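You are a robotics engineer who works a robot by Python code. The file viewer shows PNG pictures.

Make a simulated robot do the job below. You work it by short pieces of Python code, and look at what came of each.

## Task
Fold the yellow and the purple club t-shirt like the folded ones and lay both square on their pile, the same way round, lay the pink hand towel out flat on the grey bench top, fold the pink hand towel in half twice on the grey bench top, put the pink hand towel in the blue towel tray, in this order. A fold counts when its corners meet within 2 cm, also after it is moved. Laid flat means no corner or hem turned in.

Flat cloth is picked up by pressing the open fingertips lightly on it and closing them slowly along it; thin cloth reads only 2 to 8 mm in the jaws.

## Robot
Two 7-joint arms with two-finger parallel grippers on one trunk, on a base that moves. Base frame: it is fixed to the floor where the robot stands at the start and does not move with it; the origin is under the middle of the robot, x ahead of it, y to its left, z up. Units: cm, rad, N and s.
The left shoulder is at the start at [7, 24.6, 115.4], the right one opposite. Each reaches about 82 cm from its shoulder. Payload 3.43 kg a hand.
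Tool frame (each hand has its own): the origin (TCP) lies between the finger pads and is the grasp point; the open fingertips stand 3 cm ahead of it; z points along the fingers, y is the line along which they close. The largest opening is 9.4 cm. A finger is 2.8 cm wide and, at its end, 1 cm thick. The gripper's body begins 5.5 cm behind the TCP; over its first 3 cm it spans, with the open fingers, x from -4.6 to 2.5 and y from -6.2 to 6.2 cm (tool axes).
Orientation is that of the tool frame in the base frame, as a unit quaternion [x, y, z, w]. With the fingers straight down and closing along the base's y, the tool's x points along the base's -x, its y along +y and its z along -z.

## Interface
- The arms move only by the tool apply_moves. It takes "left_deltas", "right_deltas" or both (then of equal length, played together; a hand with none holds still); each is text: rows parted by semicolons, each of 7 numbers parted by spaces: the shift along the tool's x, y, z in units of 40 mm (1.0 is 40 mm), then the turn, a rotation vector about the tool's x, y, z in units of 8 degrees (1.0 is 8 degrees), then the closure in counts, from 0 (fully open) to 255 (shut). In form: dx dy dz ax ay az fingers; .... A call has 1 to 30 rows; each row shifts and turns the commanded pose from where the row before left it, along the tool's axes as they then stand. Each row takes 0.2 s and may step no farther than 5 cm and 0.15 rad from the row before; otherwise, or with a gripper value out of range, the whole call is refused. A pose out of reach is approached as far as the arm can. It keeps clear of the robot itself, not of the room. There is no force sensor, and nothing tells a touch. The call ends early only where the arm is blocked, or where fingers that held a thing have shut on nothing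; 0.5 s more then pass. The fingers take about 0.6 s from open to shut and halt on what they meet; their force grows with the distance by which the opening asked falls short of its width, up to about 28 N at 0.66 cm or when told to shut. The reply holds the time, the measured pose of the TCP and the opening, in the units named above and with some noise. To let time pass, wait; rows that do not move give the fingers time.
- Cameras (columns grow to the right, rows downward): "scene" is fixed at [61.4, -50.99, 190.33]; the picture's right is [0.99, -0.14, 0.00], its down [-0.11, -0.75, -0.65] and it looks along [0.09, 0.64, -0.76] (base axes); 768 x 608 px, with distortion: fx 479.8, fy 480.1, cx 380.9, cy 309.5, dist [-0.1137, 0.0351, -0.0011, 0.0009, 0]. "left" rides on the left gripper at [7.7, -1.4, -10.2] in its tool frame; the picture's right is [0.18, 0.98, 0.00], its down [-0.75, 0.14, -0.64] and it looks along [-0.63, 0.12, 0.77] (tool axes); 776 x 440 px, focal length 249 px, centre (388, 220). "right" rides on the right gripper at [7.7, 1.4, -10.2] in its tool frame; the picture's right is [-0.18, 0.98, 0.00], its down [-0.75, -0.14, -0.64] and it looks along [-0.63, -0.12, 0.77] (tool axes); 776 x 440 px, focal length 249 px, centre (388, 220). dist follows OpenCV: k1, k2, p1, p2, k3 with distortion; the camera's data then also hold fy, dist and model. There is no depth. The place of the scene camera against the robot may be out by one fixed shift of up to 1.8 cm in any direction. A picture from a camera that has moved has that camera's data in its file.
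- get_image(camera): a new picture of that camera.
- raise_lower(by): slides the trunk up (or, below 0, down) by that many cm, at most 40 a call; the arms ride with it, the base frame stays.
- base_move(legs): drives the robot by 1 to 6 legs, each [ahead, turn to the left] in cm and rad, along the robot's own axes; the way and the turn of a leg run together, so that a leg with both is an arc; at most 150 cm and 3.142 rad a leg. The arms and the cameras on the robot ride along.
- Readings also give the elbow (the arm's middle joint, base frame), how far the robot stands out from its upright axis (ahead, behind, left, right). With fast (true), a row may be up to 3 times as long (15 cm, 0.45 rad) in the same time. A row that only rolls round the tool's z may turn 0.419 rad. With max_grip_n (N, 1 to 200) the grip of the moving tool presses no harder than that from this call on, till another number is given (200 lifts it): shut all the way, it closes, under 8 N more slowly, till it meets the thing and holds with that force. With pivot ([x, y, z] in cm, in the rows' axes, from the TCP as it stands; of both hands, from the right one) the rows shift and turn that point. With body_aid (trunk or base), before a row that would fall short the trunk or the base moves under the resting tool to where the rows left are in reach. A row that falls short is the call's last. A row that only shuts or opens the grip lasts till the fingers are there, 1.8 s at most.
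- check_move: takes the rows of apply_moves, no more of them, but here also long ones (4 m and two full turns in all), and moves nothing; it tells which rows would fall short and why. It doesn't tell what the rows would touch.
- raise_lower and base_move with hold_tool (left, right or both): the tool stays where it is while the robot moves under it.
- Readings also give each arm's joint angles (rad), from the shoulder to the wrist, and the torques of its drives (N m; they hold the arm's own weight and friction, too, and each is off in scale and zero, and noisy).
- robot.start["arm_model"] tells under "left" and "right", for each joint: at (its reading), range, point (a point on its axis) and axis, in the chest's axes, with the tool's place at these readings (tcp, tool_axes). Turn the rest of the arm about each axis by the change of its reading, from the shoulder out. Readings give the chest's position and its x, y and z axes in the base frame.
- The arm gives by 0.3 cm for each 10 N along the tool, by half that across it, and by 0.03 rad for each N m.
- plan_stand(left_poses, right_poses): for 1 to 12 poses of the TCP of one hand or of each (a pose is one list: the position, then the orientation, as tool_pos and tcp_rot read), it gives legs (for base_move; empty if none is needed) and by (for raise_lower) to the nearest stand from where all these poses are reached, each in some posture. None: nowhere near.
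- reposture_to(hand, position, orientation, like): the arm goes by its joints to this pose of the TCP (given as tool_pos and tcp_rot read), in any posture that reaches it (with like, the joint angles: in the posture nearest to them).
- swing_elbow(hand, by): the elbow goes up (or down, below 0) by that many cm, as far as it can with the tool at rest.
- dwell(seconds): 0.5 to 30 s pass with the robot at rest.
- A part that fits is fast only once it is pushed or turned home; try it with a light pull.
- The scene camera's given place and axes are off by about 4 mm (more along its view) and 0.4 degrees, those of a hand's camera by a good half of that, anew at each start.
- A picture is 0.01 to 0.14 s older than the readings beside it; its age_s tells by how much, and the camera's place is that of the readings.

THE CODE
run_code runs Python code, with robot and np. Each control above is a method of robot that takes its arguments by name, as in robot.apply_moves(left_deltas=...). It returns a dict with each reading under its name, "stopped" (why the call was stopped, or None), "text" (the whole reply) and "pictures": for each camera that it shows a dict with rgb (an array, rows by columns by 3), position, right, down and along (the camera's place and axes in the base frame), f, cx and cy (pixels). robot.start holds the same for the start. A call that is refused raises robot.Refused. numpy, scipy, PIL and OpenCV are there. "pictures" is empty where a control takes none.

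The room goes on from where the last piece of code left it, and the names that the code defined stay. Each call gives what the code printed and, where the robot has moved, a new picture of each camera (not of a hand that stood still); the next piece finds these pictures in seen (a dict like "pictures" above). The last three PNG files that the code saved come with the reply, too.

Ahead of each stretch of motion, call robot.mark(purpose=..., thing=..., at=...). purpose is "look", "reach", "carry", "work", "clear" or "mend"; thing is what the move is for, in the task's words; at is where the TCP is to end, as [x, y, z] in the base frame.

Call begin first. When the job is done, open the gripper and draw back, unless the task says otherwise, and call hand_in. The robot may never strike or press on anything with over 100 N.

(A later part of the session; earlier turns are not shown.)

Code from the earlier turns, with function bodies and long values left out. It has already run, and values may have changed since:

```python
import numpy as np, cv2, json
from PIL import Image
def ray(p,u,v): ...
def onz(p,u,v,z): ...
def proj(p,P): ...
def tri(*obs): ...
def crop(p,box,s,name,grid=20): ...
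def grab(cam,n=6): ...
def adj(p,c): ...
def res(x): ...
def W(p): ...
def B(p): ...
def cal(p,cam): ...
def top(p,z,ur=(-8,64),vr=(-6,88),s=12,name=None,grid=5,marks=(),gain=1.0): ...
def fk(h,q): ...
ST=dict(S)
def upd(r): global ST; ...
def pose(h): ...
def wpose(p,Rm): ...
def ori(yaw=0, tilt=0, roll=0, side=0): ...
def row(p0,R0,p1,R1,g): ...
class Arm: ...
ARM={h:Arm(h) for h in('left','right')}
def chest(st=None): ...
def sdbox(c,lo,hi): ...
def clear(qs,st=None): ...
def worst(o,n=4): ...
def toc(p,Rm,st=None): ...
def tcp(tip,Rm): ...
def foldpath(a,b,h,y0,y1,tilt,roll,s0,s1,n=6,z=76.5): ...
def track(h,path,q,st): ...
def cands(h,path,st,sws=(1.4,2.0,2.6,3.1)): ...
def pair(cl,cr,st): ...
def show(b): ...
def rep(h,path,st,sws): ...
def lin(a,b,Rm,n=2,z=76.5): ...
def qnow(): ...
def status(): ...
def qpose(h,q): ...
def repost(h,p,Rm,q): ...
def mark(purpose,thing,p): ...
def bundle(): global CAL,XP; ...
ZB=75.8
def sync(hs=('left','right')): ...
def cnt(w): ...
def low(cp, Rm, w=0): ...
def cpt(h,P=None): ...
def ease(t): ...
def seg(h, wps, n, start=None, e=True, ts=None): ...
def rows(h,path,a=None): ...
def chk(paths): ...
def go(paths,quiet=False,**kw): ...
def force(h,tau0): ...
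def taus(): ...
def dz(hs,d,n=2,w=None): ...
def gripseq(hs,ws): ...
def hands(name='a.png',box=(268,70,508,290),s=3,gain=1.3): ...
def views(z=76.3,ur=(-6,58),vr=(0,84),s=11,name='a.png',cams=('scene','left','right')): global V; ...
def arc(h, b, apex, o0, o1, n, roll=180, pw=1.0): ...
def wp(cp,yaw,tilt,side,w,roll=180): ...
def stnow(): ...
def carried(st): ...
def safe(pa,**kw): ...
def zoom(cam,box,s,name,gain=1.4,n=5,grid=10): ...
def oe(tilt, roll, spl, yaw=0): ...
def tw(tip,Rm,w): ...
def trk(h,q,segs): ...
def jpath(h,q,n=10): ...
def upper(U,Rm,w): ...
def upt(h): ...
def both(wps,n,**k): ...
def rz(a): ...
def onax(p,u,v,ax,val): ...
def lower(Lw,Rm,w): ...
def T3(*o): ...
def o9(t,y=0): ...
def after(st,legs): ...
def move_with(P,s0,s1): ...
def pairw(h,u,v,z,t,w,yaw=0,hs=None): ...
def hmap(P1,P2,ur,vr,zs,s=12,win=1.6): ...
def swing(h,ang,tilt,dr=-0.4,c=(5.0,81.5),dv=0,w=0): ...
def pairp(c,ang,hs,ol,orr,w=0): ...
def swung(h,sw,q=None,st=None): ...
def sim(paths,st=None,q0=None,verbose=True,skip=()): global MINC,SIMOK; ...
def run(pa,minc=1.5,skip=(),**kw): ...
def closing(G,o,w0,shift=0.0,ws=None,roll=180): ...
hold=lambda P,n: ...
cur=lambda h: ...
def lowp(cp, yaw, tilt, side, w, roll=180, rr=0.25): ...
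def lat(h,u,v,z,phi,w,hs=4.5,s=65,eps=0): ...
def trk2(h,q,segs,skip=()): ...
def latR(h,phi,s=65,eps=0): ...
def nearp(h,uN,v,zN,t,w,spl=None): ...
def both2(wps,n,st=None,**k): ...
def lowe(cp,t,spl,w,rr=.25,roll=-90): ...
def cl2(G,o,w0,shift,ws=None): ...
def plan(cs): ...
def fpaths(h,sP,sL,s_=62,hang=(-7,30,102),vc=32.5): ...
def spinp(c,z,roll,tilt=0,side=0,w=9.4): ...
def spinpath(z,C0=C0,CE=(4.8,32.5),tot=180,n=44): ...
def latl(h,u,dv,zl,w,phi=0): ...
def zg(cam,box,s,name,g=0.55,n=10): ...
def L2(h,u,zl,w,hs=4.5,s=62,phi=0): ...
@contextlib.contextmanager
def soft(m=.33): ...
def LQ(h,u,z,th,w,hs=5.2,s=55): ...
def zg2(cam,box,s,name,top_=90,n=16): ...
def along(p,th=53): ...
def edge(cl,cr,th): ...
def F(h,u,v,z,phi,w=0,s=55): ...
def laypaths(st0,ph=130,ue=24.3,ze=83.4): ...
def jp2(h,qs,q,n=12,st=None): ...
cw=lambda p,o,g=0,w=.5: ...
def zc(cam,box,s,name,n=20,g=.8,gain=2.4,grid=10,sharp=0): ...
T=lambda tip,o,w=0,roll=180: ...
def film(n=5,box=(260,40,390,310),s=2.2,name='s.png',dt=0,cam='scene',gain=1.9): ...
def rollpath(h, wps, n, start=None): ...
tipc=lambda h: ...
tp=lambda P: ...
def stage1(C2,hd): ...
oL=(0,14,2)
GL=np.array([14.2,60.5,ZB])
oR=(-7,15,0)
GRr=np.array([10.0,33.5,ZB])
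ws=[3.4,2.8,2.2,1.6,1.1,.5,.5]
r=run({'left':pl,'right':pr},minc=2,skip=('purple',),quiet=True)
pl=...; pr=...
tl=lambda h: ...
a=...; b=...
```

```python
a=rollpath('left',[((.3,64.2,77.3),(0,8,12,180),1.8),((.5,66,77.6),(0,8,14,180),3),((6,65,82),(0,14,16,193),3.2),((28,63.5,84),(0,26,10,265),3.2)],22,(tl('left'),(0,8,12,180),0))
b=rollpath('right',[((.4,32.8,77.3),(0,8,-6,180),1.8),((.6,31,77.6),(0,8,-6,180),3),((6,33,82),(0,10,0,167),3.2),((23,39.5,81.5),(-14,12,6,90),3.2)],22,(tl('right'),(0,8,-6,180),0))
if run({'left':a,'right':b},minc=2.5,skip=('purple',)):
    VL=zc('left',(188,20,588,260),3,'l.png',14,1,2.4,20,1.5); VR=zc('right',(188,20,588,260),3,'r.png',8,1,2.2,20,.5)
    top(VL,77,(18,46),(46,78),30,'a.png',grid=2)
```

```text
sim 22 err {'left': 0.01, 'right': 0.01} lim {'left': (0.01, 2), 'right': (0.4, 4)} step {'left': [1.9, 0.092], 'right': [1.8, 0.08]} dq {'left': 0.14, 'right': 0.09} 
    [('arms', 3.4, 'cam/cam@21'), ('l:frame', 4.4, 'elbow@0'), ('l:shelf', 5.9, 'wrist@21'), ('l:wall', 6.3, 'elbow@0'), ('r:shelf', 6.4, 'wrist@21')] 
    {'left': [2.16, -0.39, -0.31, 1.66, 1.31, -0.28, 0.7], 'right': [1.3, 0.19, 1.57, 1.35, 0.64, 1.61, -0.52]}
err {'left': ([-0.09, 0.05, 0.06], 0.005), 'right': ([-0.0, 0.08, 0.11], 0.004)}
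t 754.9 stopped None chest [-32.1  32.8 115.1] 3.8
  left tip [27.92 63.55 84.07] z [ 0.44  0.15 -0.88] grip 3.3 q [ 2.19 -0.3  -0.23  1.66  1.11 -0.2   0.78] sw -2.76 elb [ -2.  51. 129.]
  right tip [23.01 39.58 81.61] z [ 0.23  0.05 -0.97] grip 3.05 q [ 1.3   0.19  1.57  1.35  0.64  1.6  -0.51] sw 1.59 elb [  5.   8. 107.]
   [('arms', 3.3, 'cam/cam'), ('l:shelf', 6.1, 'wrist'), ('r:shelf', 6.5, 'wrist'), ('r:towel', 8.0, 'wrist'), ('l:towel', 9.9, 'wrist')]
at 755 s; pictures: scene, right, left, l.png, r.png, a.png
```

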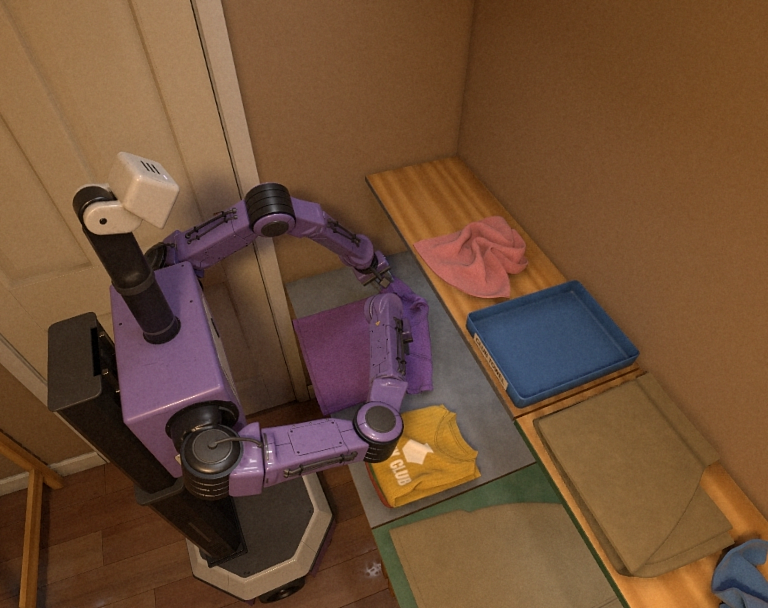

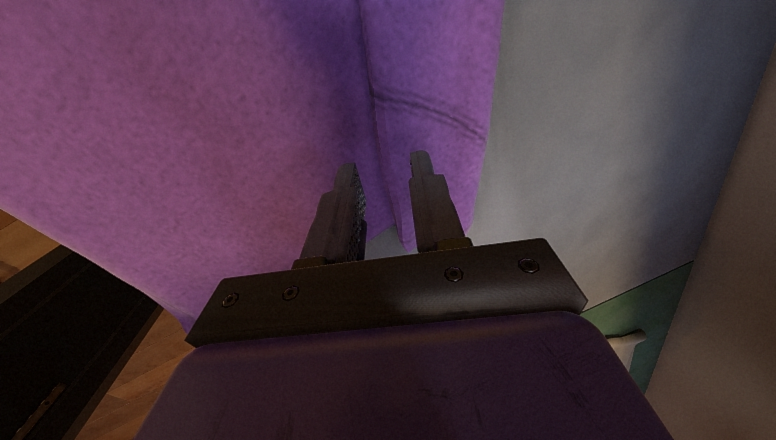

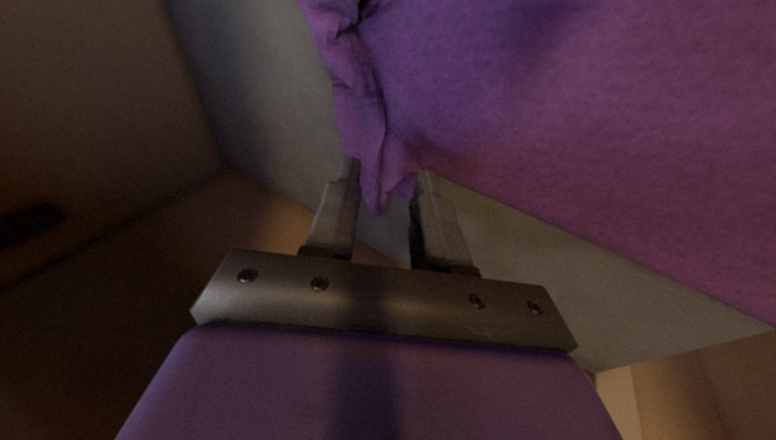

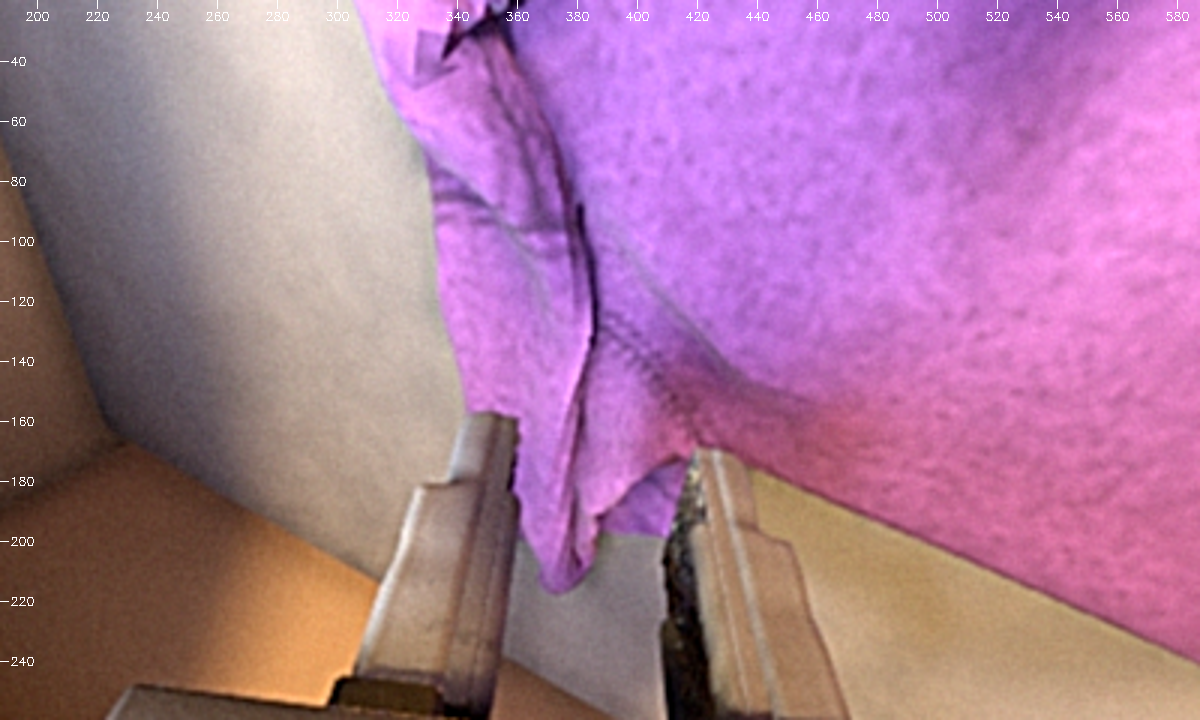

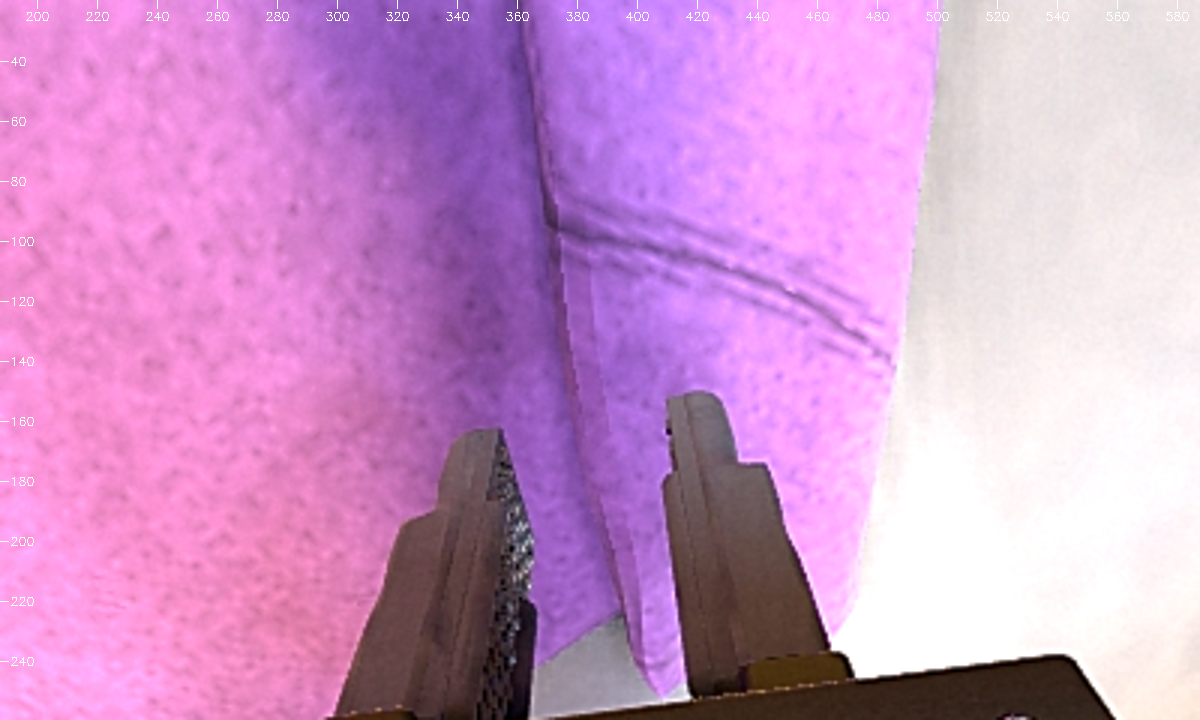

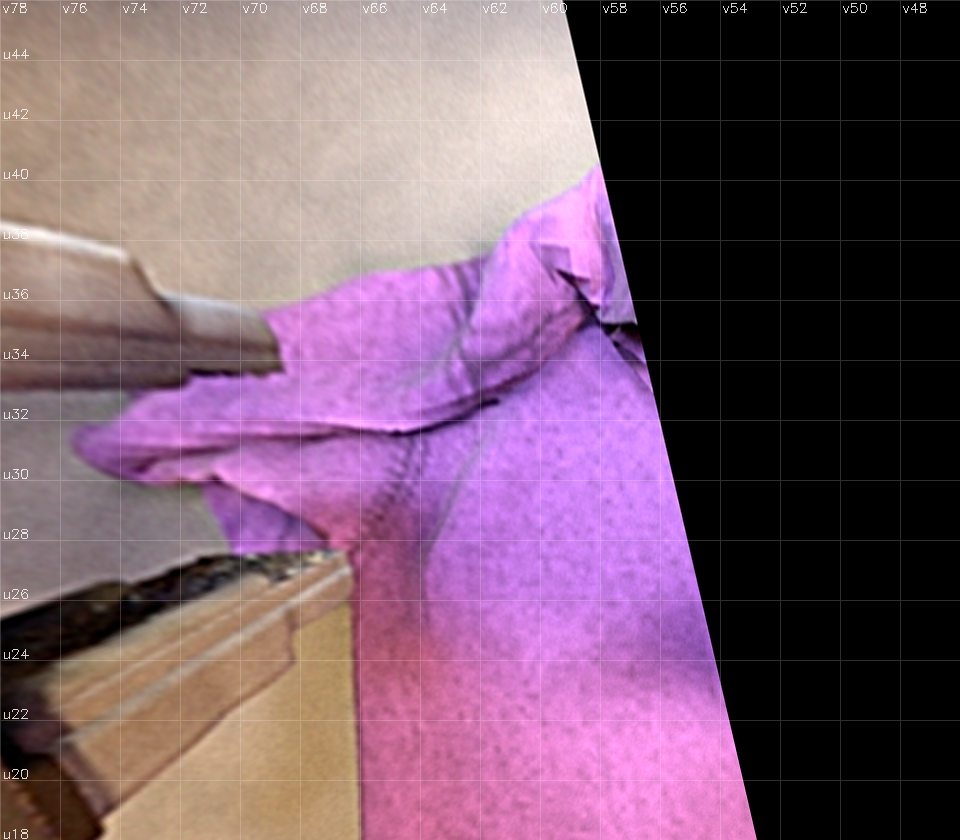

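```python
for xy in [(372,96),(377,140),(384,185)]: print('R',[onax(VR,*xy,2,z).round(1) for z in (76.5,77.2)])
for xy in [(379,96),(385,130),(366,60)]: print('L',[onax(VL,*xy,2,z).round(1) for z in (77,78)])
lp=lambda p,o,w,g=None:lowp(np.array(p,float),o[0],o[1],o[2],w,roll=o[3])[:2]+(w if g is None else g,)
def clo(G,o,w0,sh,ws=None):
    # close, the centre shifting by the vector sh
    ws=ws or list(np.arange(w0-.6,.65,-.6))+[.5,.5]
    return [lp(np.array(G)+np.array(sh)*(w0-w)/(w0-.5),o,w,w if w>.5 else 0) for w in ws]
oL=(14,20,-5,270); oR=(-16,9,10,90); GL=np.array([33.0,62.6,76.6]); GRr=np.array([25.0,42.0,76.35])
l1=seg('left',[lp(GL+[-.5,0,3],oL,3.4),lp(GL,oL,3.4)],8)+clo(GL,oL,3.4,(.7,.15,0),ws=[2.8,2.2,1.6,1,.5,.5]); r1=seg('right',[lp(GRr+[0,0,2],oR,3.4),lp(GRr,oR,3.4)],8)+clo(GRr,oR,3.4,(1.1,-.3,0),ws=[2.8,2.2,1.6,1,.5,.5])
l2=seg('left',[lp((33,63,81),(10,30,-8,270),.5,0),lp((33,62.5,86),(4,42,-10,270),.5,0)],14,start=l1[-1]); r2=seg('right',[lp((27,39.5,81),(-12,22,6,90),.5,0),lp((32,32,86),(-4,42,0,90),.5,0)],14,start=r1[-1])
l3=seg('left',[lp((38,61,84),(2,48,-10,270),.5,0),lp((42.5,60,77.5),(0,46,-10,270),.5,0)],12,start=l2[-1]); r3=seg('right',[lp((38,30,84),(-2,48,0,90),.5,0),lp((42.5,29,77.5),(0,46,0,90),.5,0)],12,start=r2[-1])
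with soft():
    sim({'left':l1,'right':r1},skip=('purple',)); sim({'left':l1+l2,'right':r1+r2},skip=('purple',)); sim({'left':l1+l2+l3,'right':r1+r2+r3},skip=('purple',))
print(trk2('left',qnow()['left'],[(None,l1+l2+l3)],skip=('purple',)))
```

```text
R [array([25. , 43. , 76.5]), array([24.9, 43.1, 77.2])]
R [array([23.9, 40.1, 76.5]), array([23.9, 40.3, 77.2])]
R [array([22.7, 36.5, 76.5]), array([22.7, 36.9, 77.2])]
L [array([32.7, 62. , 77. ]), array([32.2, 61.6, 78. ])]
L [array([31.6, 64.5, 77. ]), array([31.2, 63.9, 78. ])]
L [array([34.2, 60. , 77. ]), array([33.6, 59.6, 78. ])]
sim 14 err {'left': 0, 'right': 0.01} lim {'left': (0.06, 2), 'right': (0.46, 2)} step {'left': [1.6, 0.064], 'right': [0.9, 0.02]} dq {'left': 0.1, 'right': 0.05} 
    [('l:shelf', 2.0, 'wrist@4'), ('arms', 3.2, 'cam/cam@1'), ('r:shelf', 5.2, 'wrist@3'), ('r:towel', 6.8, 'wrist@3'), ('l:bench', 7.0, 'body+@12')] 
    {'left': [1.81, -0.25, -0.42, 1.14, 1.13, -0.58, 1.3], 'right': [1.19, 0.06, 1.63, 1.04, 0.69, 1.43, -0.59]}
sim 28 err {'left': 0, 'right': 0.01} lim {'left': (0.06, 2), 'right': (0.46, 2)} step {'left': [1.6, 0.064], 'right': [1.4, 0.057]} dq {'left': 0.2, 'right': 0.05} 
    [('l:frame', 0.2, 'elbow@27'), ('l:shelf', 2.0, 'wrist@4'), ('l:wall', 2.1, 'elbow@27'), ('arms', 3.2, 'cam/cam@1'), ('r:shelf', 5.2, 'wrist@3')] 
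    {'left': [2.1, 0.57, 0.42, 1.64, 0.77, 0.31, 0.16], 'right': [1.44, 0.37, 1.39, 1.54, 0.27, 1.48, -0.45]}
sim 40 err {'left': 0.01, 'right': 0.01} lim {'left': (0.06, 2), 'right': (0.46, 2)} step {'left': [1.6, 0.064], 'right': [1.6, 0.057]} dq {'left': 0.2, 'right': 0.07} 
    [('l:frame', 0.2, 'elbow@27'), ('l:shelf', 2.0, 'wrist@4'), ('l:wall', 2.1, 'elbow@27'), ('arms', 3.2, 'cam/cam@1'), ('r:pile', 3.5, 'body-@39')] 
    {'left': [1.65, 0.28, 0.47, 0.98, 0.85, 0.05, 0.27], 'right': [1.23, 0.21, 1.46, 0.95, 0.32, 0.96, -0.52]}
('err 0.0 lim j2 0.06 |j6|min 0.04 dq 0.20', [('l:frame', 0.2, 'elbow@28'), ('l:shelf', 2.0, 'wrist@5'), ('l:wall', 2.1, 'elbow@28')], [1.7, 0.3, 0.5, 1.0, 0.9, 0.0, 0.3])
at 755 s; pictures: none, as the robot has not moved
```

```python
def lpath(o0,o1,o2):
    l1=seg('left',[lp(GL+[-.5,0,3],o0,3.4),lp(GL,o0,3.4)],8)+clo(GL,o0,3.4,(.7,.15,0),ws=[2.8,2.2,1.6,1,.5,.5])
    om=tuple((np.array(o0)+o1)/2)
    l2=seg('left',[lp((32.5,63,81),om,.5,0),lp((32,62.5,85.5),o1,.5,0)],14,start=l1[-1])
    l3=seg('left',[lp((38,61,83),o2,.5,0),lp((42.5,60,77.5),o2,.5,0)],12,start=l2[-1]); return l1,l2,l3
for o0,o1,o2 in [((14,24,-5,270),(4,36,-22,270),(0,42,-24,270)),((14,24,0,270),(4,36,18,270),(4,42,22,270)),((14,24,8,270),(4,36,26,270),(4,42,26,270)),((14,24,0,270),(8,34,0,270),(6,40,0,270)),((14,24,4,270),(8,34,6,270),(6,40,8,270)),((14,24,4,270),(8,34,8,250),(6,42,10,240))]:
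    l1,l2,l3=lpath(o0,o1,o2)
    with soft(): print(o0,o1,o2,'\n',trk2('left',qnow()['left'],[(None,l1+l2+l3)],skip=('purple',)))
```

```text
(14, 24, -5, 270) (4, 36, -22, 270) (0, 42, -24, 270) 
 ('err 0.0 lim j2 0.07 |j6|min 0.19 dq 0.11', [('l:shelf', 3.1, 'wrist@4'), ('l:frame', 3.9, 'elbow@28'), ('l:bench', 4.7, 'body+@40')], [1.6, 0.2, 0.2, 0.8, 1.3, -0.4, 0.5])
(14, 24, 0, 270) (4, 36, 18, 270) (4, 42, 22, 270) 
 ('err 0.4 lim j2 0.00 |j6|min 0.04 dq 0.61', [('l:shelf', 2.9, 'wrist@4'), ('l:towel', 5.5, 'wrist@33'), ('l:bench', 5.5, 'body+@40')], [1.7, -0.2, -0.2, 0.9, -1.1, -0.4, 2.8])
(14, 24, 8, 270) (4, 36, 26, 270) (4, 42, 26, 270) 
 ('err 0.5 lim j2 0.00 |j6|min 0.20 dq 0.25', [('l:shelf', 2.6, 'wrist@4'), ('l:towel', 5.4, 'wrist@32'), ('l:bench', 5.5, 'body+@40')], [1.6, -0.3, -0.2, 0.8, -1.1, -0.4, 2.8])
(14, 24, 0, 270) (8, 34, 0, 270) (6, 40, 0, 270) 
 ('err 0.0 lim j2 0.02 |j6|min 0.01 dq 0.10', [('l:shelf', 2.9, 'wrist@33'), ('l:bench', 5.5, 'body+@40'), ('l:towel', 7.2, 'fa3@37')], [1.7, -0.3, -0.4, 0.9, 1.2, -0.2, 1.0])
(14, 24, 4, 270) (8, 34, 6, 270) (6, 40, 8, 270) 
 ('err 0.0 lim j2 0.00 |j6|min 0.04 dq 0.15', [('l:shelf', 2.7, 'wrist@33'), ('l:bench', 5.7, 'body+@40'), ('l:towel', 5.9, 'wrist@33')], [1.6, -0.4, -0.6, 0.9, 1.0, -0.3, 1.3])
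(14, 24, 4, 270) (8, 34, 8, 250) (6, 42, 10, 240) 
 ('err 0.0 lim j2 0.00 |j6|min 0.01 dq 0.23', [('l:shelf', 2.7, 'wrist@4'), ('l:bench', 5.1, 'body+@40'), ('l:towel', 6.1, 'wrist@33')], [1.6, -0.4, -0.6, 0.9, 0.8, -0.2, 1.9])
at 755 s; pictures: none, as the robot has not moved
```

```python
oL=(14,24,0,270); oR=(-16,8,8,90); GL=np.array([32.7,62.3,76.6]); GRr=np.array([25.4,41.8,76.33]); ws=[2.8,2.2,1.6,1,.5,.5]
l1=seg('left',[lp(GL+[-.5,0,3],oL,3.4),lp(GL,oL,3.4)],8)+clo(GL,oL,3.4,(.7,.15,0),ws=ws); r1=seg('right',[lp(GRr+[0,0,2],oR,3.4),lp(GRr,oR,3.4)],8)+clo(GRr,oR,3.4,(1.1,-.3,0),ws=ws)
l1+=seg('left',[lp((33,62.6,79.3),(12,28,0,270),.5,0)],4,start=l1[-1]); r1+=seg('right',[lp((26.8,40.6,79),(-14,15,7,90),.5,0)],4,start=r1[-1])
if run({'left':l1,'right':r1},minc=2,skip=('purple',)):
    hands('a.png',box=(188,20,588,270),s=1.7,gain=2.0)
```

```text
sim 18 err {'left': 0, 'right': 0.01} lim {'left': (0.02, 2), 'right': (0.42, 2)} step {'left': [1.5, 0.048], 'right': [1.0, 0.039]} dq {'left': 0.1, 'right': 0.07} 
    [('arms', 2.1, 'cam/cam@3'), ('l:shelf', 3.1, 'wrist@3'), ('r:shelf', 4.6, 'wrist@3'), ('r:towel', 6.2, 'wrist@3'), ('l:bench', 6.7, 'body+@12')] 
    {'left': [1.95, -0.3, -0.33, 1.37, 1.17, -0.31, 1.02], 'right': [1.26, 0.09, 1.57, 1.14, 0.62, 1.49, -0.55]}
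err {'left': ([-0.01, 0.08, 0.1], 0.004), 'right': ([-0.01, 0.1, 0.14], 0.005)}
t 758.9 stopped None chest [-32.1  32.8 115.1] 3.8
  left tip [32.98 62.68 79.9 ] z [ 0.46  0.1  -0.88] grip 0.21 q [ 1.98 -0.22 -0.23  1.37  0.88 -0.24  1.19] sw -2.82 elb [  1.  54. 124.]
  right tip [26.8  40.69 79.55] z [ 0.28  0.05 -0.96] grip 0.24 q [ 1.27  0.09  1.56  1.14  0.63  1.49 -0.54] sw 1.58 elb [  4.  11. 107.]
   [('arms', 3.4, 'cam/cam'), ('l:shelf', 4.8, 'wrist'), ('r:shelf', 5.5, 'wrist'), ('r:towel', 7.1, 'wrist'), ('l:bench', 9.0, 'body+')]
at 759 s; pictures: scene, right, left, a.png
```

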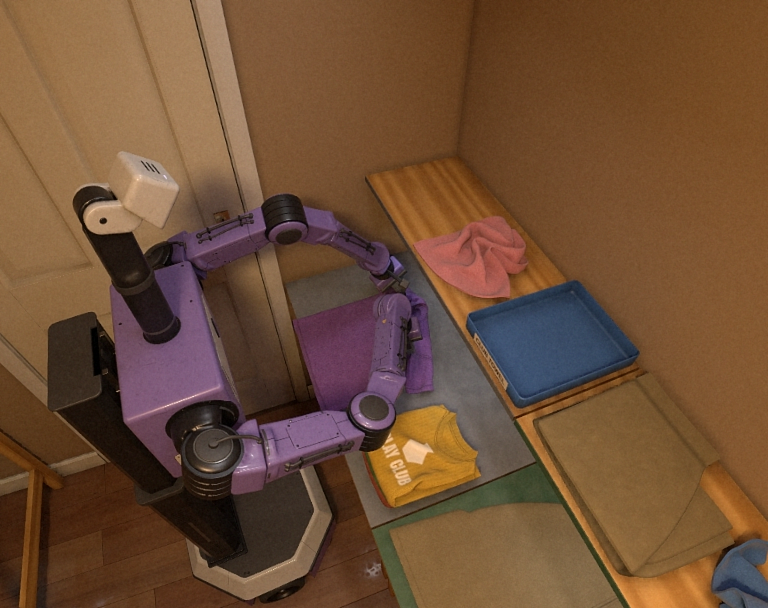

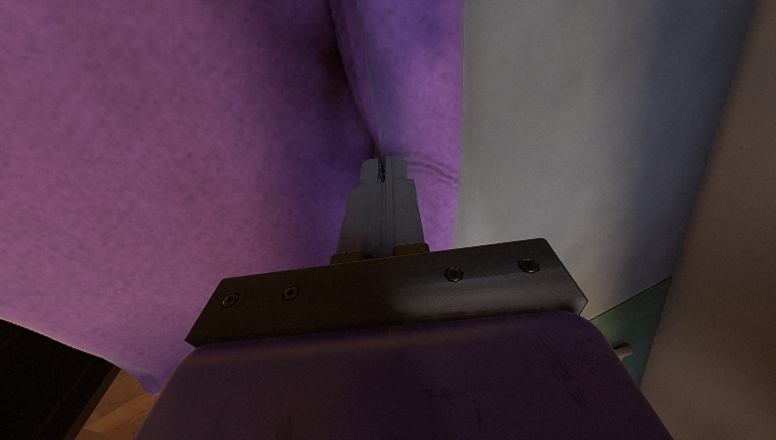

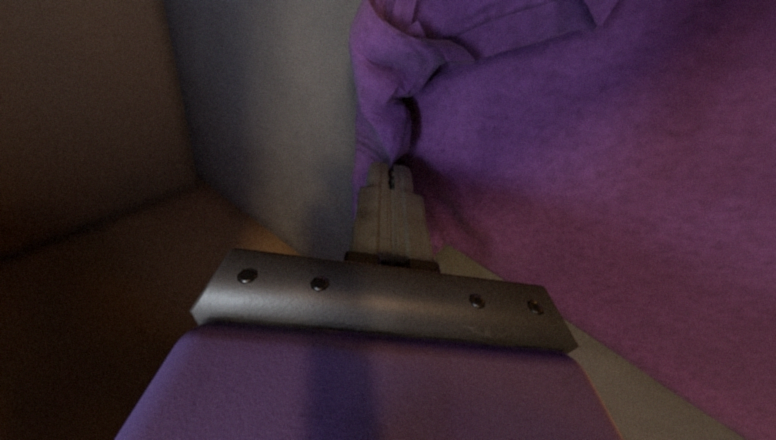

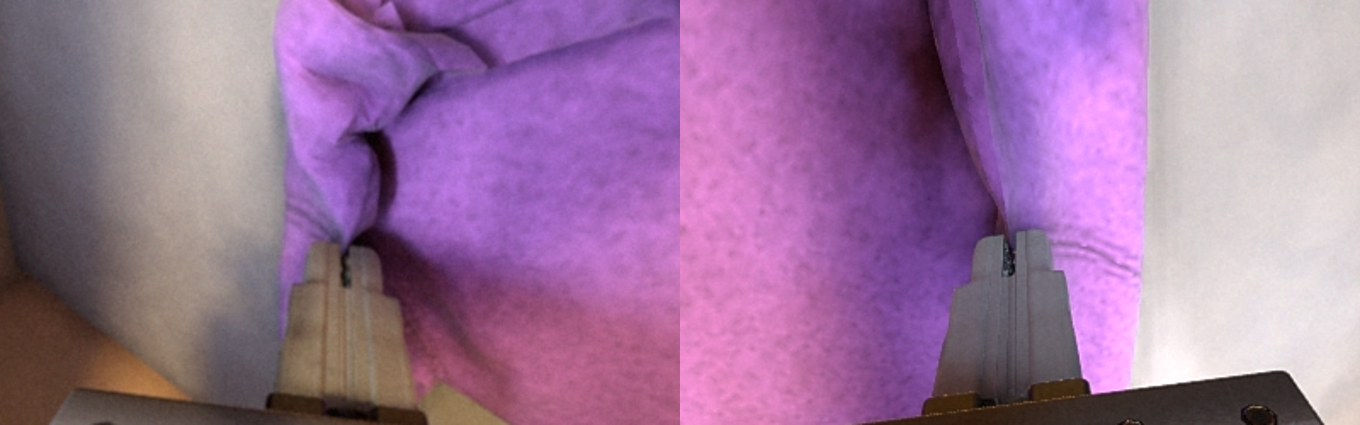

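```python
l2=seg('left',[lp((31.5,62.6,83),(10,32,0,270),.5,0),lp((30.5,62.3,86.5),(8,36,0,270),.5,0)],12); r2=seg('right',[lp((28,37,83.5),(-9,27,4,90),.5,0),lp((30.5,32,86.5),(-3,38,0,90),.5,0)],12)
if run({'left':l2,'right':r2},minc=2,skip=('purple',)):
    ps=zc('scene',(340,250,470,410),6,'s.png',6,1,2.0,10,.8)
```

```text
sim 12 err {'left': 0.01, 'right': 0.01} lim {'left': (0.18, 2), 'right': (0.51, 2)} step {'left': [0.8, 0.018], 'right': [1.2, 0.05]} dq {'left': 0.04, 'right': 0.05} 
    [('arms', 3.5, 'cam/cam@0'), ('l:shelf', 4.7, 'wrist@2'), ('r:shelf', 5.5, 'wrist@0'), ('r:towel', 7.1, 'wrist@1'), ('l:towel', 9.2, 'wrist@2')] 
    {'left': [2.27, 0.0, 0.01, 1.7, 0.7, 0.09, 0.88], 'right': [1.46, 0.39, 1.41, 1.58, 0.35, 1.5, -0.5]}
err {'left': ([-0.06, 0.12, 0.08], 0.005), 'right': ([-0.03, 0.0, 0.13], 0.006)}
t 761.9 stopped None chest [-32.1  32.8 115.1] 3.8
  left tip [30.43 62.4  87.21] z [ 0.58  0.08 -0.81] grip 0.21 q [2.28 0.   0.01 1.7  0.7  0.08 0.88] sw 3.13 elb [ -3.  59. 132.]
  right tip [30.48 32.   87.3 ] z [ 0.62 -0.03 -0.79] grip 0.24 q [ 1.46  0.39  1.41  1.58  0.34  1.5  -0.5 ] sw 1.75 elb [  5.   2. 112.]
   [('l:shelf', 6.1, 'wrist'), ('r:shelf', 6.8, 'flange'), ('r:towel', 8.3, 'wrist'), ('l:towel', 9.3, 'cam'), ('arms', 9.4, 'cam/cam')]
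at 762 s; pictures: scene, right, left, s.png
```

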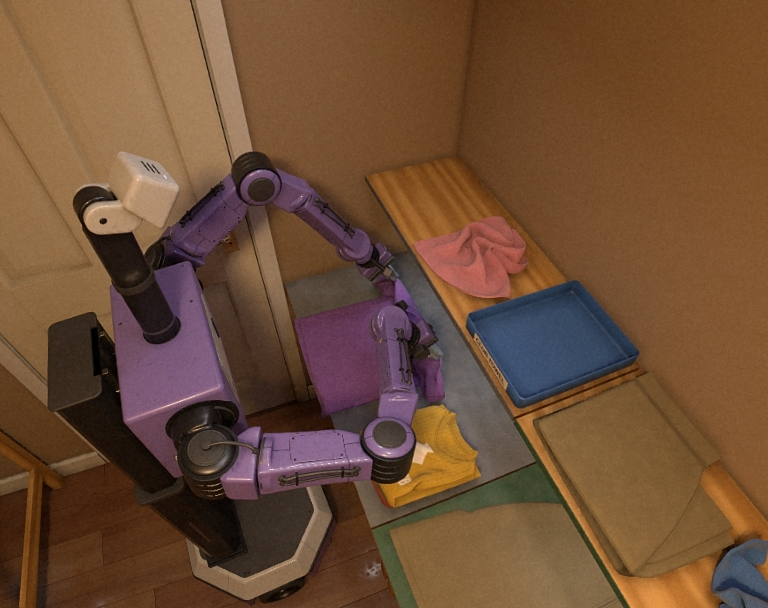

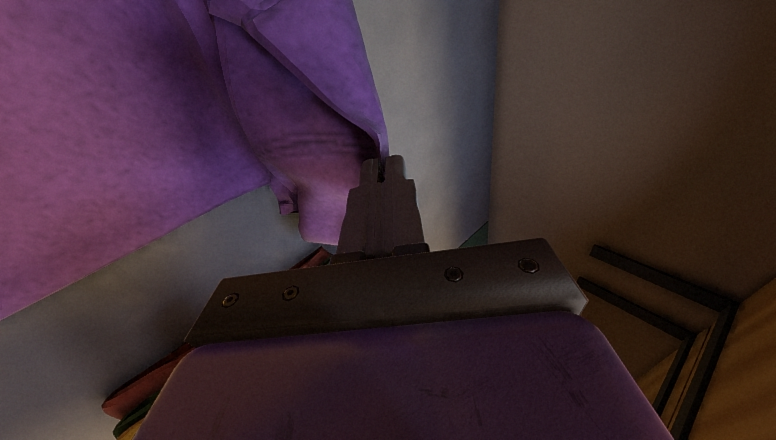

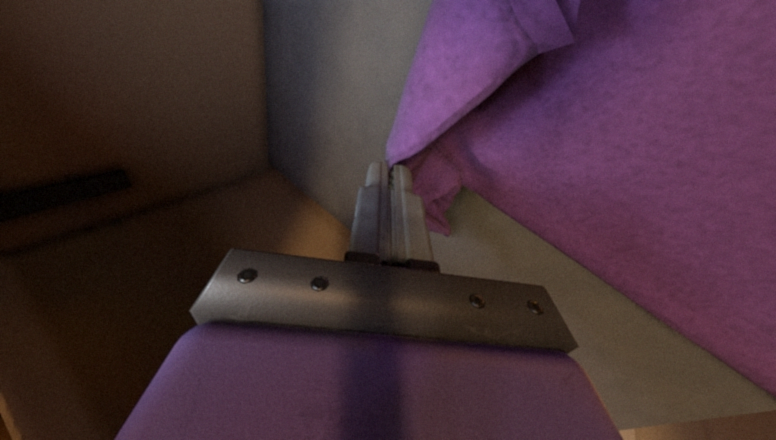

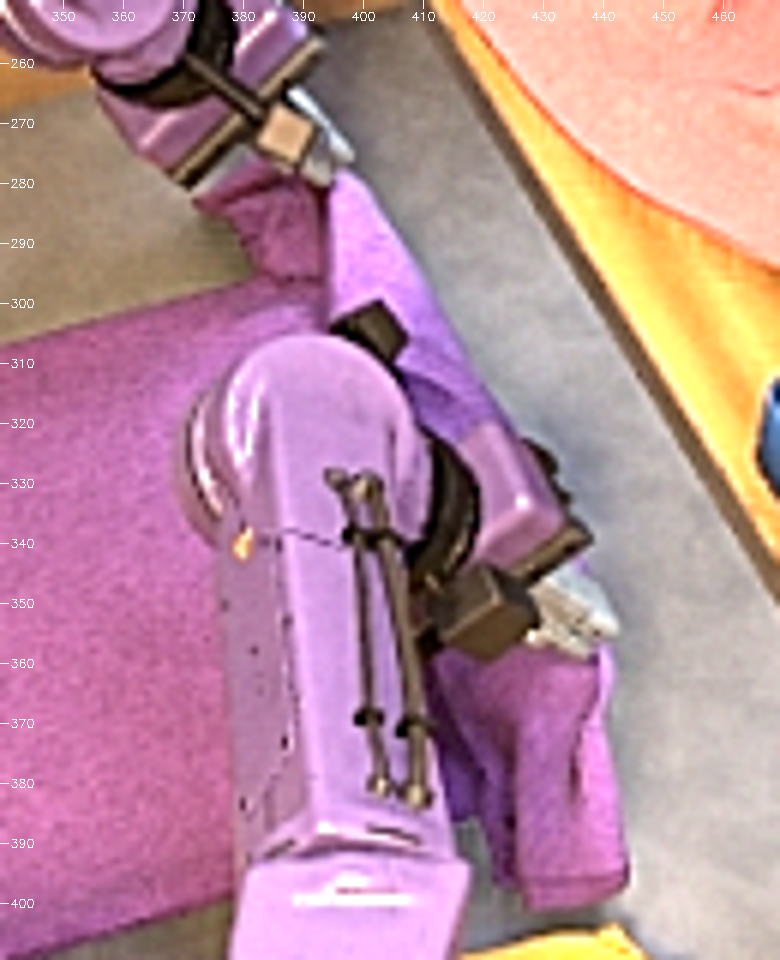

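```python
for sd,tl_ in ((0,44),(8,44),(14,44)):
    l3=seg('left',[lp((37,61,83.5),(6,tl_,sd*.7,270),.5,0),lp((42.5,59.8,77.2),(4,tl_,sd,270),.5,0)],12)
    with soft(): print(sd,trk2('left',qnow()['left'],[(None,l3)],skip=('purple',)))
r3=seg('right',[lp((37,30.7,83.5),(-2,44,0,90),.5,0),lp((42.5,29.5,77.2),(0,42,0,90),.5,0)],12)
print(trk2('right',qnow()['right'],[(None,r3)],skip=('purple',)))
```

```text
0 ('err 0.0 lim j2 0.33 |j6|min 0.03 dq 0.09', [('l:bench', 4.6, 'body+@12'), ('l:shelf', 4.7, 'wrist@5'), ('l:towel', 8.6, 'wrist@5')], [1.7, -0.1, -0.0, 1.0, 0.7, 0.0, 0.9])
8 ('err 0.0 lim j2 0.10 |j6|min 0.01 dq 0.09', [('l:shelf', 4.6, 'wrist@5'), ('l:bench', 4.8, 'body+@12'), ('l:towel', 7.7, 'wrist@7')], [1.7, -0.3, -0.4, 1.0, 1.0, -0.0, 1.0])
14 ('err 0.0 lim j2 0.00 |j6|min 0.02 dq 0.54', [('l:shelf', 4.5, 'wrist@5'), ('l:bench', 4.9, 'body+@12'), ('l:towel', 7.3, 'wrist@7')], [1.6, -0.4, -0.6, 0.9, 0.3, -0.1, 1.7])
('err 0.0 lim j2 0.57 |j6|min 0.98 dq 0.09', [('r:pile', 4.2, 'body-@12'), ('r:shelf', 4.8, 'wrist@7'), ('r:bench', 4.9, 'body-@12')], [1.2, 0.2, 1.5, 0.9, 0.4, 1.0, -0.6])
at 762 s; pictures: none, as the robot has not moved
```

```python
oL=(4,44,0,270); oR=(0,42,0,90)
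l3=seg('left',[lp((37,61,83.5),(6,44,0,270),.5,0),lp((42.5,59.8,77.2),oL,.5,0)],12)
def rel(h,P,o,start,end,oe_):
    P=np.array(P,float); p=[lp(P+[.3,0,0],o,1.4),lp(P+[.9,0,-.1],o,2.2)]
    return p+seg(h,[lp(P+[3,0,.1],o,2.2),lp(P+[2.5,0,3],o,2.4),lp(end,oe_,3)],13,start=p[-1],ts=[0,.22,.45,1],e=False)
l4=rel('left',(42.5,59.8,77.2),oL,l3[-1],(35,60,85),(4,42,0,235)); r4=rel('right',(42.5,29.5,77.2),oR,r3[-1],(33,30,85),(0,44,0,150))
with soft(): sim({'left':l3+l4,'right':r3+r4},skip=('purple',))
if run({'left':l3+l4,'right':r3+r4},minc=2,skip=('purple',)): views(76.5,(-4,56),(10,82),13)
```

```text
sim 27 err {'left': 0.01, 'right': 0.01} lim {'left': (0.21, 2), 'right': (0.43, 2)} step {'left': [2.2, 0.086], 'right': [2.7, 0.147]} dq {'left': 0.12, 'right': 0.17} 
    [('l:shelf', 1.8, 'wrist@23'), ('r:shelf', 2.2, 'wrist@22'), ('r:towel', 3.8, 'wrist@22'), ('r:pile', 4.2, 'body-@11'), ('l:bench', 4.6, 'body+@11')] 
    {'left': [2.14, 0.17, 0.21, 1.56, 0.82, 0.27, 1.04], 'right': [1.23, 0.46, 1.64, 1.59, 0.08, 1.48, 0.4]}
sim 27 err {'left': 0.01, 'right': 0.01} lim {'left': (0.21, 2), 'right': (0.43, 2)} step {'left': [2.2, 0.086], 'right': [2.7, 0.147]} dq {'left': 0.12, 'right': 0.17} 
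    [('l:shelf', 1.8, 'wrist@23'), ('r:shelf', 2.2, 'wrist@22'), ('r:towel', 3.8, 'wrist@22'), ('r:pile', 4.2, 'body-@11'), ('l:bench', 4.6, 'body+@11')] 
    {'left': [2.14, 0.17, 0.21, 1.56, 0.82, 0.27, 1.04], 'right': [1.23, 0.46, 1.64, 1.59, 0.08, 1.48, 0.4]}
NOT RUN: clearance/limits
at 762 s; pictures: none, as the robot has not moved
```

```python
def rel(h,P,o,end,oe_,n=15):
    P=np.array(P,float); p=[lp(P+[.3,0,0],o,1.4),lp(P+[.9,0,-.1],o,2.2)]; o2=(o[0],o[1]+4,o[2],o[3])
    return p+seg(h,[lp(P+[3,0,.1],o,2.2),lp(P+[2,0,2.4],o2,2.4),lp(end,oe_,3)],n,start=p[-1],ts=[0,.2,.4,1],e=False)
l4=rel('left',(42.5,59.8,77.2),oL,(34,60,84),(4,48,0,235)); r4=rel('right',(42.5,29.5,77.2),oR,(32,30,84.5),(0,48,0,150))
if run({'left':l3+l4,'right':r3+r4},minc=2.5,skip=('purple',)): views(76.5,(-4,56),(10,82),13)
```

```text
sim 29 err {'left': 0.01, 'right': 0.01} lim {'left': (0.21, 2), 'right': (0.43, 2)} step {'left': [1.7, 0.068], 'right': [2.1, 0.116]} dq {'left': 0.15, 'right': 0.12} 
    [('l:shelf', 4.1, 'fa3@21'), ('r:pile', 4.2, 'body-@11'), ('r:shelf', 4.4, 'wrist@23'), ('l:frame', 4.5, 'elbow@28'), ('l:bench', 4.6, 'body+@11')] 
    {'left': [2.06, 0.4, 0.41, 1.65, 0.43, 0.56, 1.01], 'right': [1.18, 0.48, 1.63, 1.65, -0.05, 1.5, 0.46]}
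err {'left': ([-0.08, 0.02, 0.1], 0.003), 'right': ([-0.01, -0.05, 0.17], 0.002)}
t 768.8 stopped None chest [-32.1  32.8 115.1] 3.8
  left tip [33.92 60.02 86.04] z [ 0.74  0.05 -0.67] grip 2.8 q [2.07 0.39 0.39 1.66 0.43 0.55 1.03] sw 2.59 elb [ -2.  70. 126.]
  right tip [32.   29.95 86.34] z [ 0.74  0.   -0.67] grip 2.86 q [ 1.17  0.49  1.65  1.66 -0.06  1.51  0.44] sw 1.48 elb [  2.  -1. 105.]
   [('l:frame', 4.7, 'elbow'), ('r:shelf', 4.9, 'cam'), ('l:shelf', 6.3, 'cam'), ('r:towel', 6.5, 'cam'), ('l:wall', 6.6, 'elbow')]
at 769 s; pictures: scene, right, left, a.png, b.png, c.png
```

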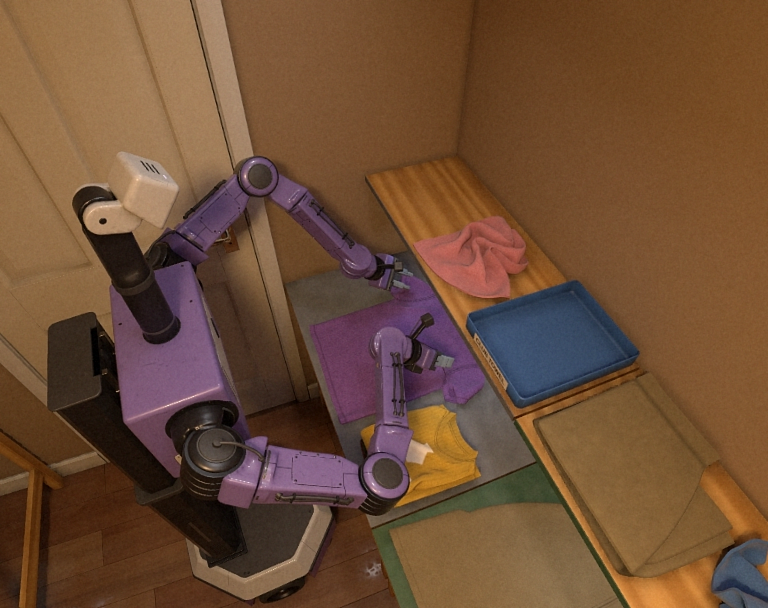

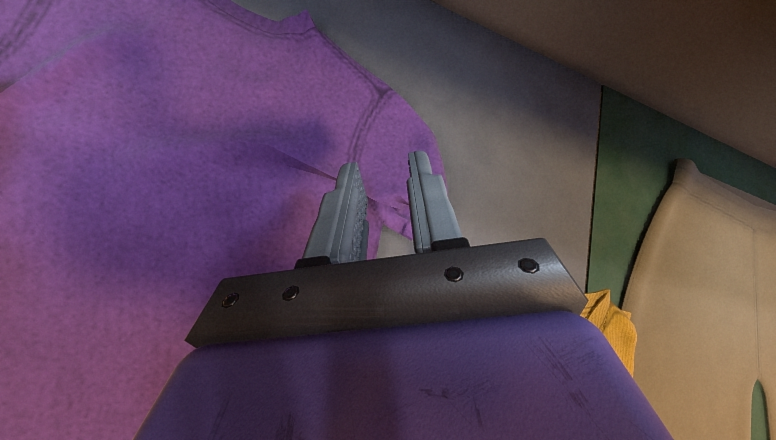

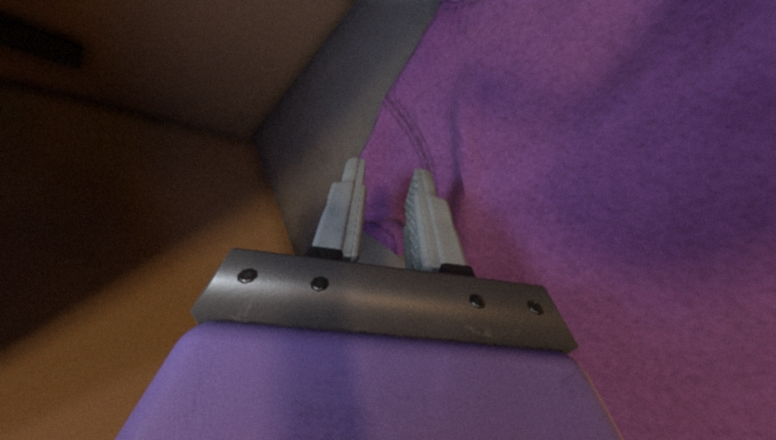

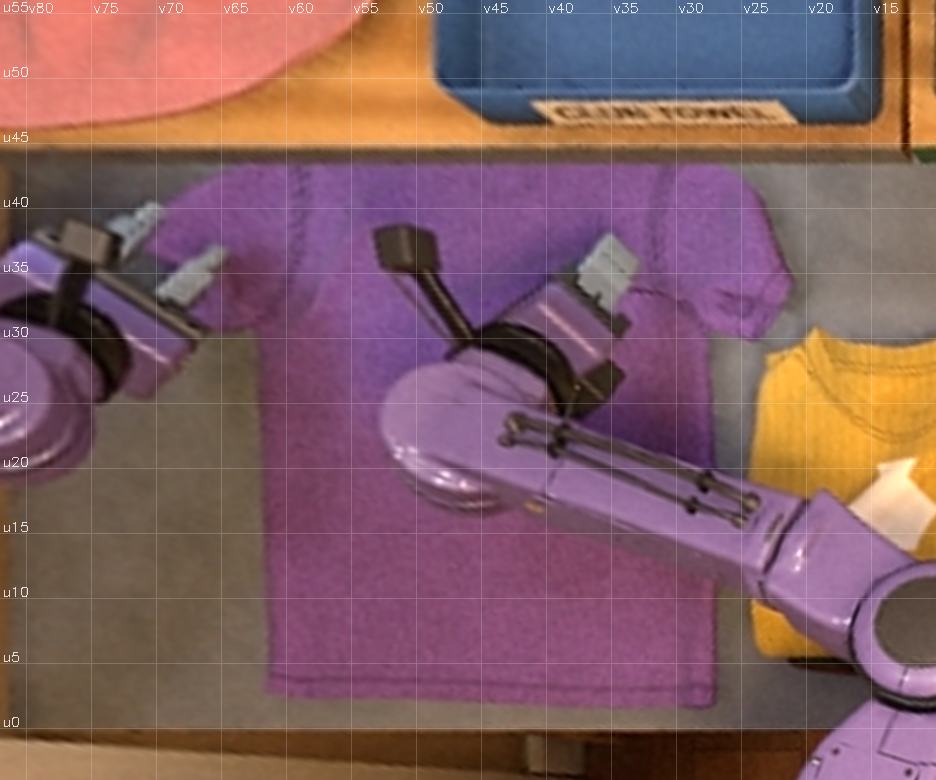

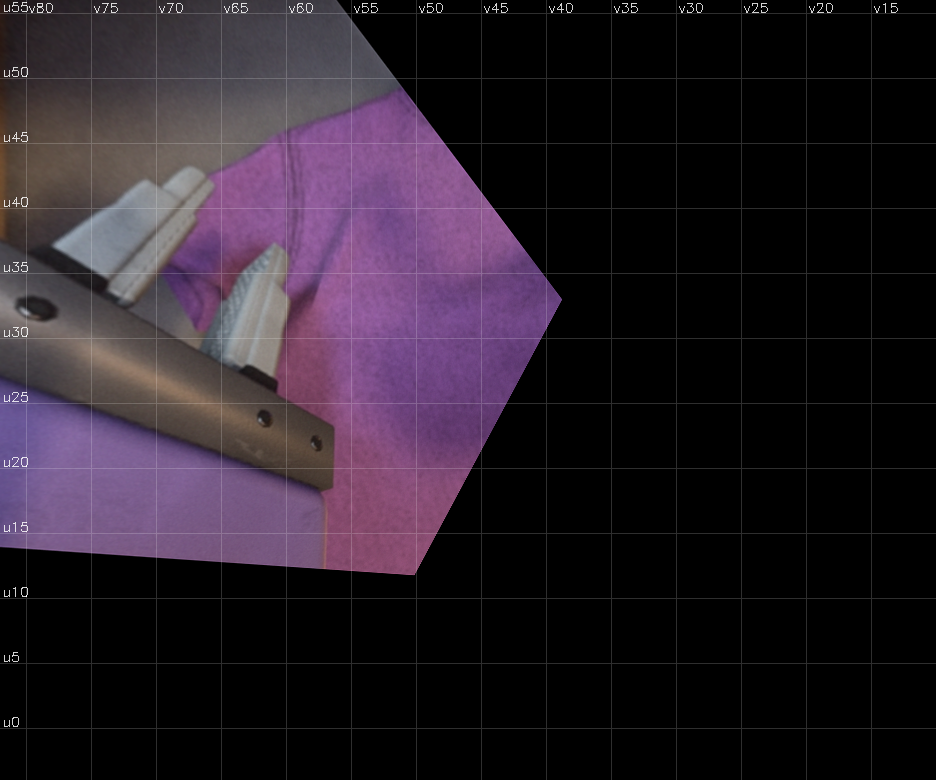

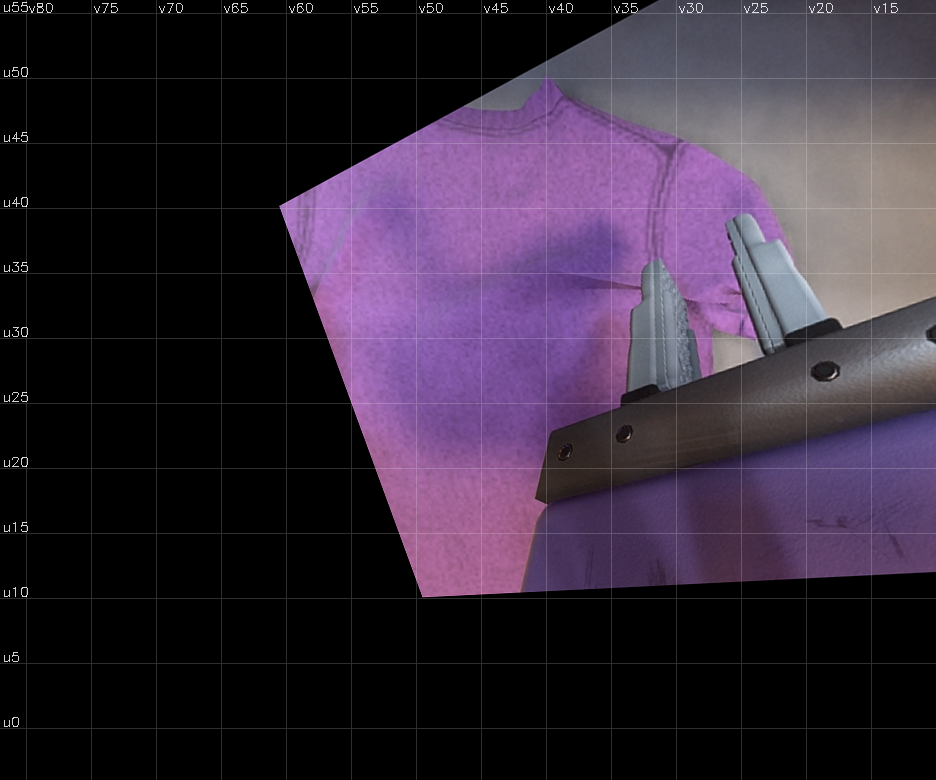

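```python
l1=seg('left',[lowp((32.5,68,81),18,44,6,3.6)],9); r1=seg('right',[lowp((31,23.5,82.5),-14,44,0,3.6)],9)
mark('reach','purple club t-shirt cuffs',r1[-1][0])
if run({'left':l1,'right':r1},minc=2.5,skip=('purple',)):
    VL=zc('left',(268,20,568,240),3.6,'l.png',14,1,2.6,20,1.5); VR=zc('right',(208,20,508,240),3.6,'r.png',8,1,2.4,20,.5)
    Image.fromarray(np.hstack([top(VL,76.6,(26,52),(54,76),28,grid=2),top(VR,76.6,(26,52),(16,38),28,grid=2)])).save('a.png')
```

```text
sim 9 err {'left': 0.01, 'right': 0} lim {'left': (0.81, 2), 'right': (0.78, 3)} step {'left': [1.2, 0.159], 'right': [1.0, 0.105]} dq {'left': 0.07, 'right': 0.07} 
    [('l:frame', -0.2, 'elbow@8'), ('l:wall', 1.7, 'elbow@8'), ('r:pile', 4.8, 'body+@8'), ('r:shelf', 5.2, 'cam@0'), ('l:shelf', 6.4, 'cam@0')] 
    {'left': [1.86, 0.6, 0.62, 1.56, 0.56, 0.86, 1.53], 'right': [1.02, 0.54, 1.78, 1.66, -0.18, 1.7, 0.95]}
NOT RUN: clearance/limits
at 769 s; pictures: none, as the robot has not moved
```

```python
for sw in (2.8,2.9,3.0):
    q,dz,e=swung('left',sw); print(sw,q.round(2),dz,e)
    l1=seg('left',[lowp((32.5,68,81),22,44,8,3.6)],11)
    with soft(): print(trk2('left',q,[(None,l1)],skip=('purple',)))
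```

```text
2.8 [2.12 0.24 0.25 1.66 0.33 0.47 1.34] 1.8 0.0
('err 0.0 lim j2 0.65 |j6|min 0.49 dq 0.05', [('l:frame', 4.7, 'elbow@11'), ('l:shelf', 6.4, 'cam@1'), ('l:wall', 6.6, 'elbow@11')], [2.0, 0.4, 0.4, 1.5, 0.7, 0.8, 1.7])
2.9 [2.14 0.16 0.18 1.66 0.26 0.44 1.52] 2.4 0.0
('err 0.0 lim j2 0.57 |j6|min 0.46 dq 0.06', [('l:shelf', 6.4, 'cam@1'), ('l:frame', 7.2, 'elbow@11'), ('l:towel', 8.3, 'cam@1')], [2.0, 0.3, 0.3, 1.5, 0.8, 0.7, 1.8])
3.0 [2.15 0.09 0.12 1.66 0.17 0.41 1.71] 2.8 0.0
('err 0.0 lim j2 0.49 |j6|min 0.43 dq 0.08', [('l:shelf', 6.4, 'cam@1'), ('l:towel', 8.3, 'cam@1'), ('l:bench', 9.7, 'body+@11')], [2.0, 0.2, 0.2, 1.5, 0.8, 0.6, 2.0])
at 769 s; pictures: none, as the robot has not moved
```

```python
upd(robot.swing_elbow(hand='left',by=2.3))
l1=seg('left',[lowp((32.5,68,81),22,44,8,3.6)],11); r1=seg('right',[lowp((31,23.5,82.5),-14,44,0,3.6)],11)
if run({'left':l1,'right':r1},minc=2.5,skip=('purple',)):
    VL=zc('left',(268,20,568,240),3.6,'l.png',14,1,2.6,20,1.5); VR=zc('right',(208,20,508,240),3.6,'r.png',8,1,2.4,20,.5)
    Image.fromarray(np.hstack([top(VL,76.6,(26,52),(54,76),28,grid=2),top(VR,76.6,(26,52),(16,38),28,grid=2)])).save('a.png')
```

```text
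sim 11 err {'left': 0.01, 'right': 0.01} lim {'left': (0.64, 2), 'right': (0.78, 3)} step {'left': [1.0, 0.135], 'right': [0.8, 0.086]} dq {'left': 0.05, 'right': 0.06} 
    [('r:pile', 4.8, 'body+@10'), ('l:frame', 4.9, 'elbow@10'), ('r:shelf', 5.1, 'cam@0'), ('l:shelf', 6.4, 'cam@0'), ('r:towel', 6.8, 'cam@0')] 
    {'left': [1.97, 0.38, 0.4, 1.54, 0.73, 0.8, 1.71], 'right': [1.02, 0.54, 1.78, 1.66, -0.18, 1.7, 0.95]}
err {'left': ([-0.08, 0.07, 0.09], 0.003), 'right': ([-0.02, -0.04, 0.06], 0.004)}
t 772.6 stopped None chest [-32.1  32.7 115.1] 3.8
  left tip [32.42 68.08 82.31] z [ 0.61  0.35 -0.71] grip 3.7 q [1.96 0.39 0.4  1.54 0.72 0.8  1.71] sw 2.59 elb [ -1.  69. 123.]
  right tip [30.99 23.46 83.44] z [ 0.68 -0.17 -0.72] grip 3.44 q [ 1.02  0.54  1.78  1.67 -0.19  1.7   0.95] sw 1.35 elb [  0.  -2. 102.]
   [('l:frame', 4.8, 'elbow'), ('r:pile', 4.8, 'body+'), ('l:wall', 6.7, 'elbow'), ('r:shelf', 7.2, 'cam'), ('l:shelf', 8.1, 'cam')]
at 773 s; pictures: scene, right, left, l.png, r.png, a.png
```

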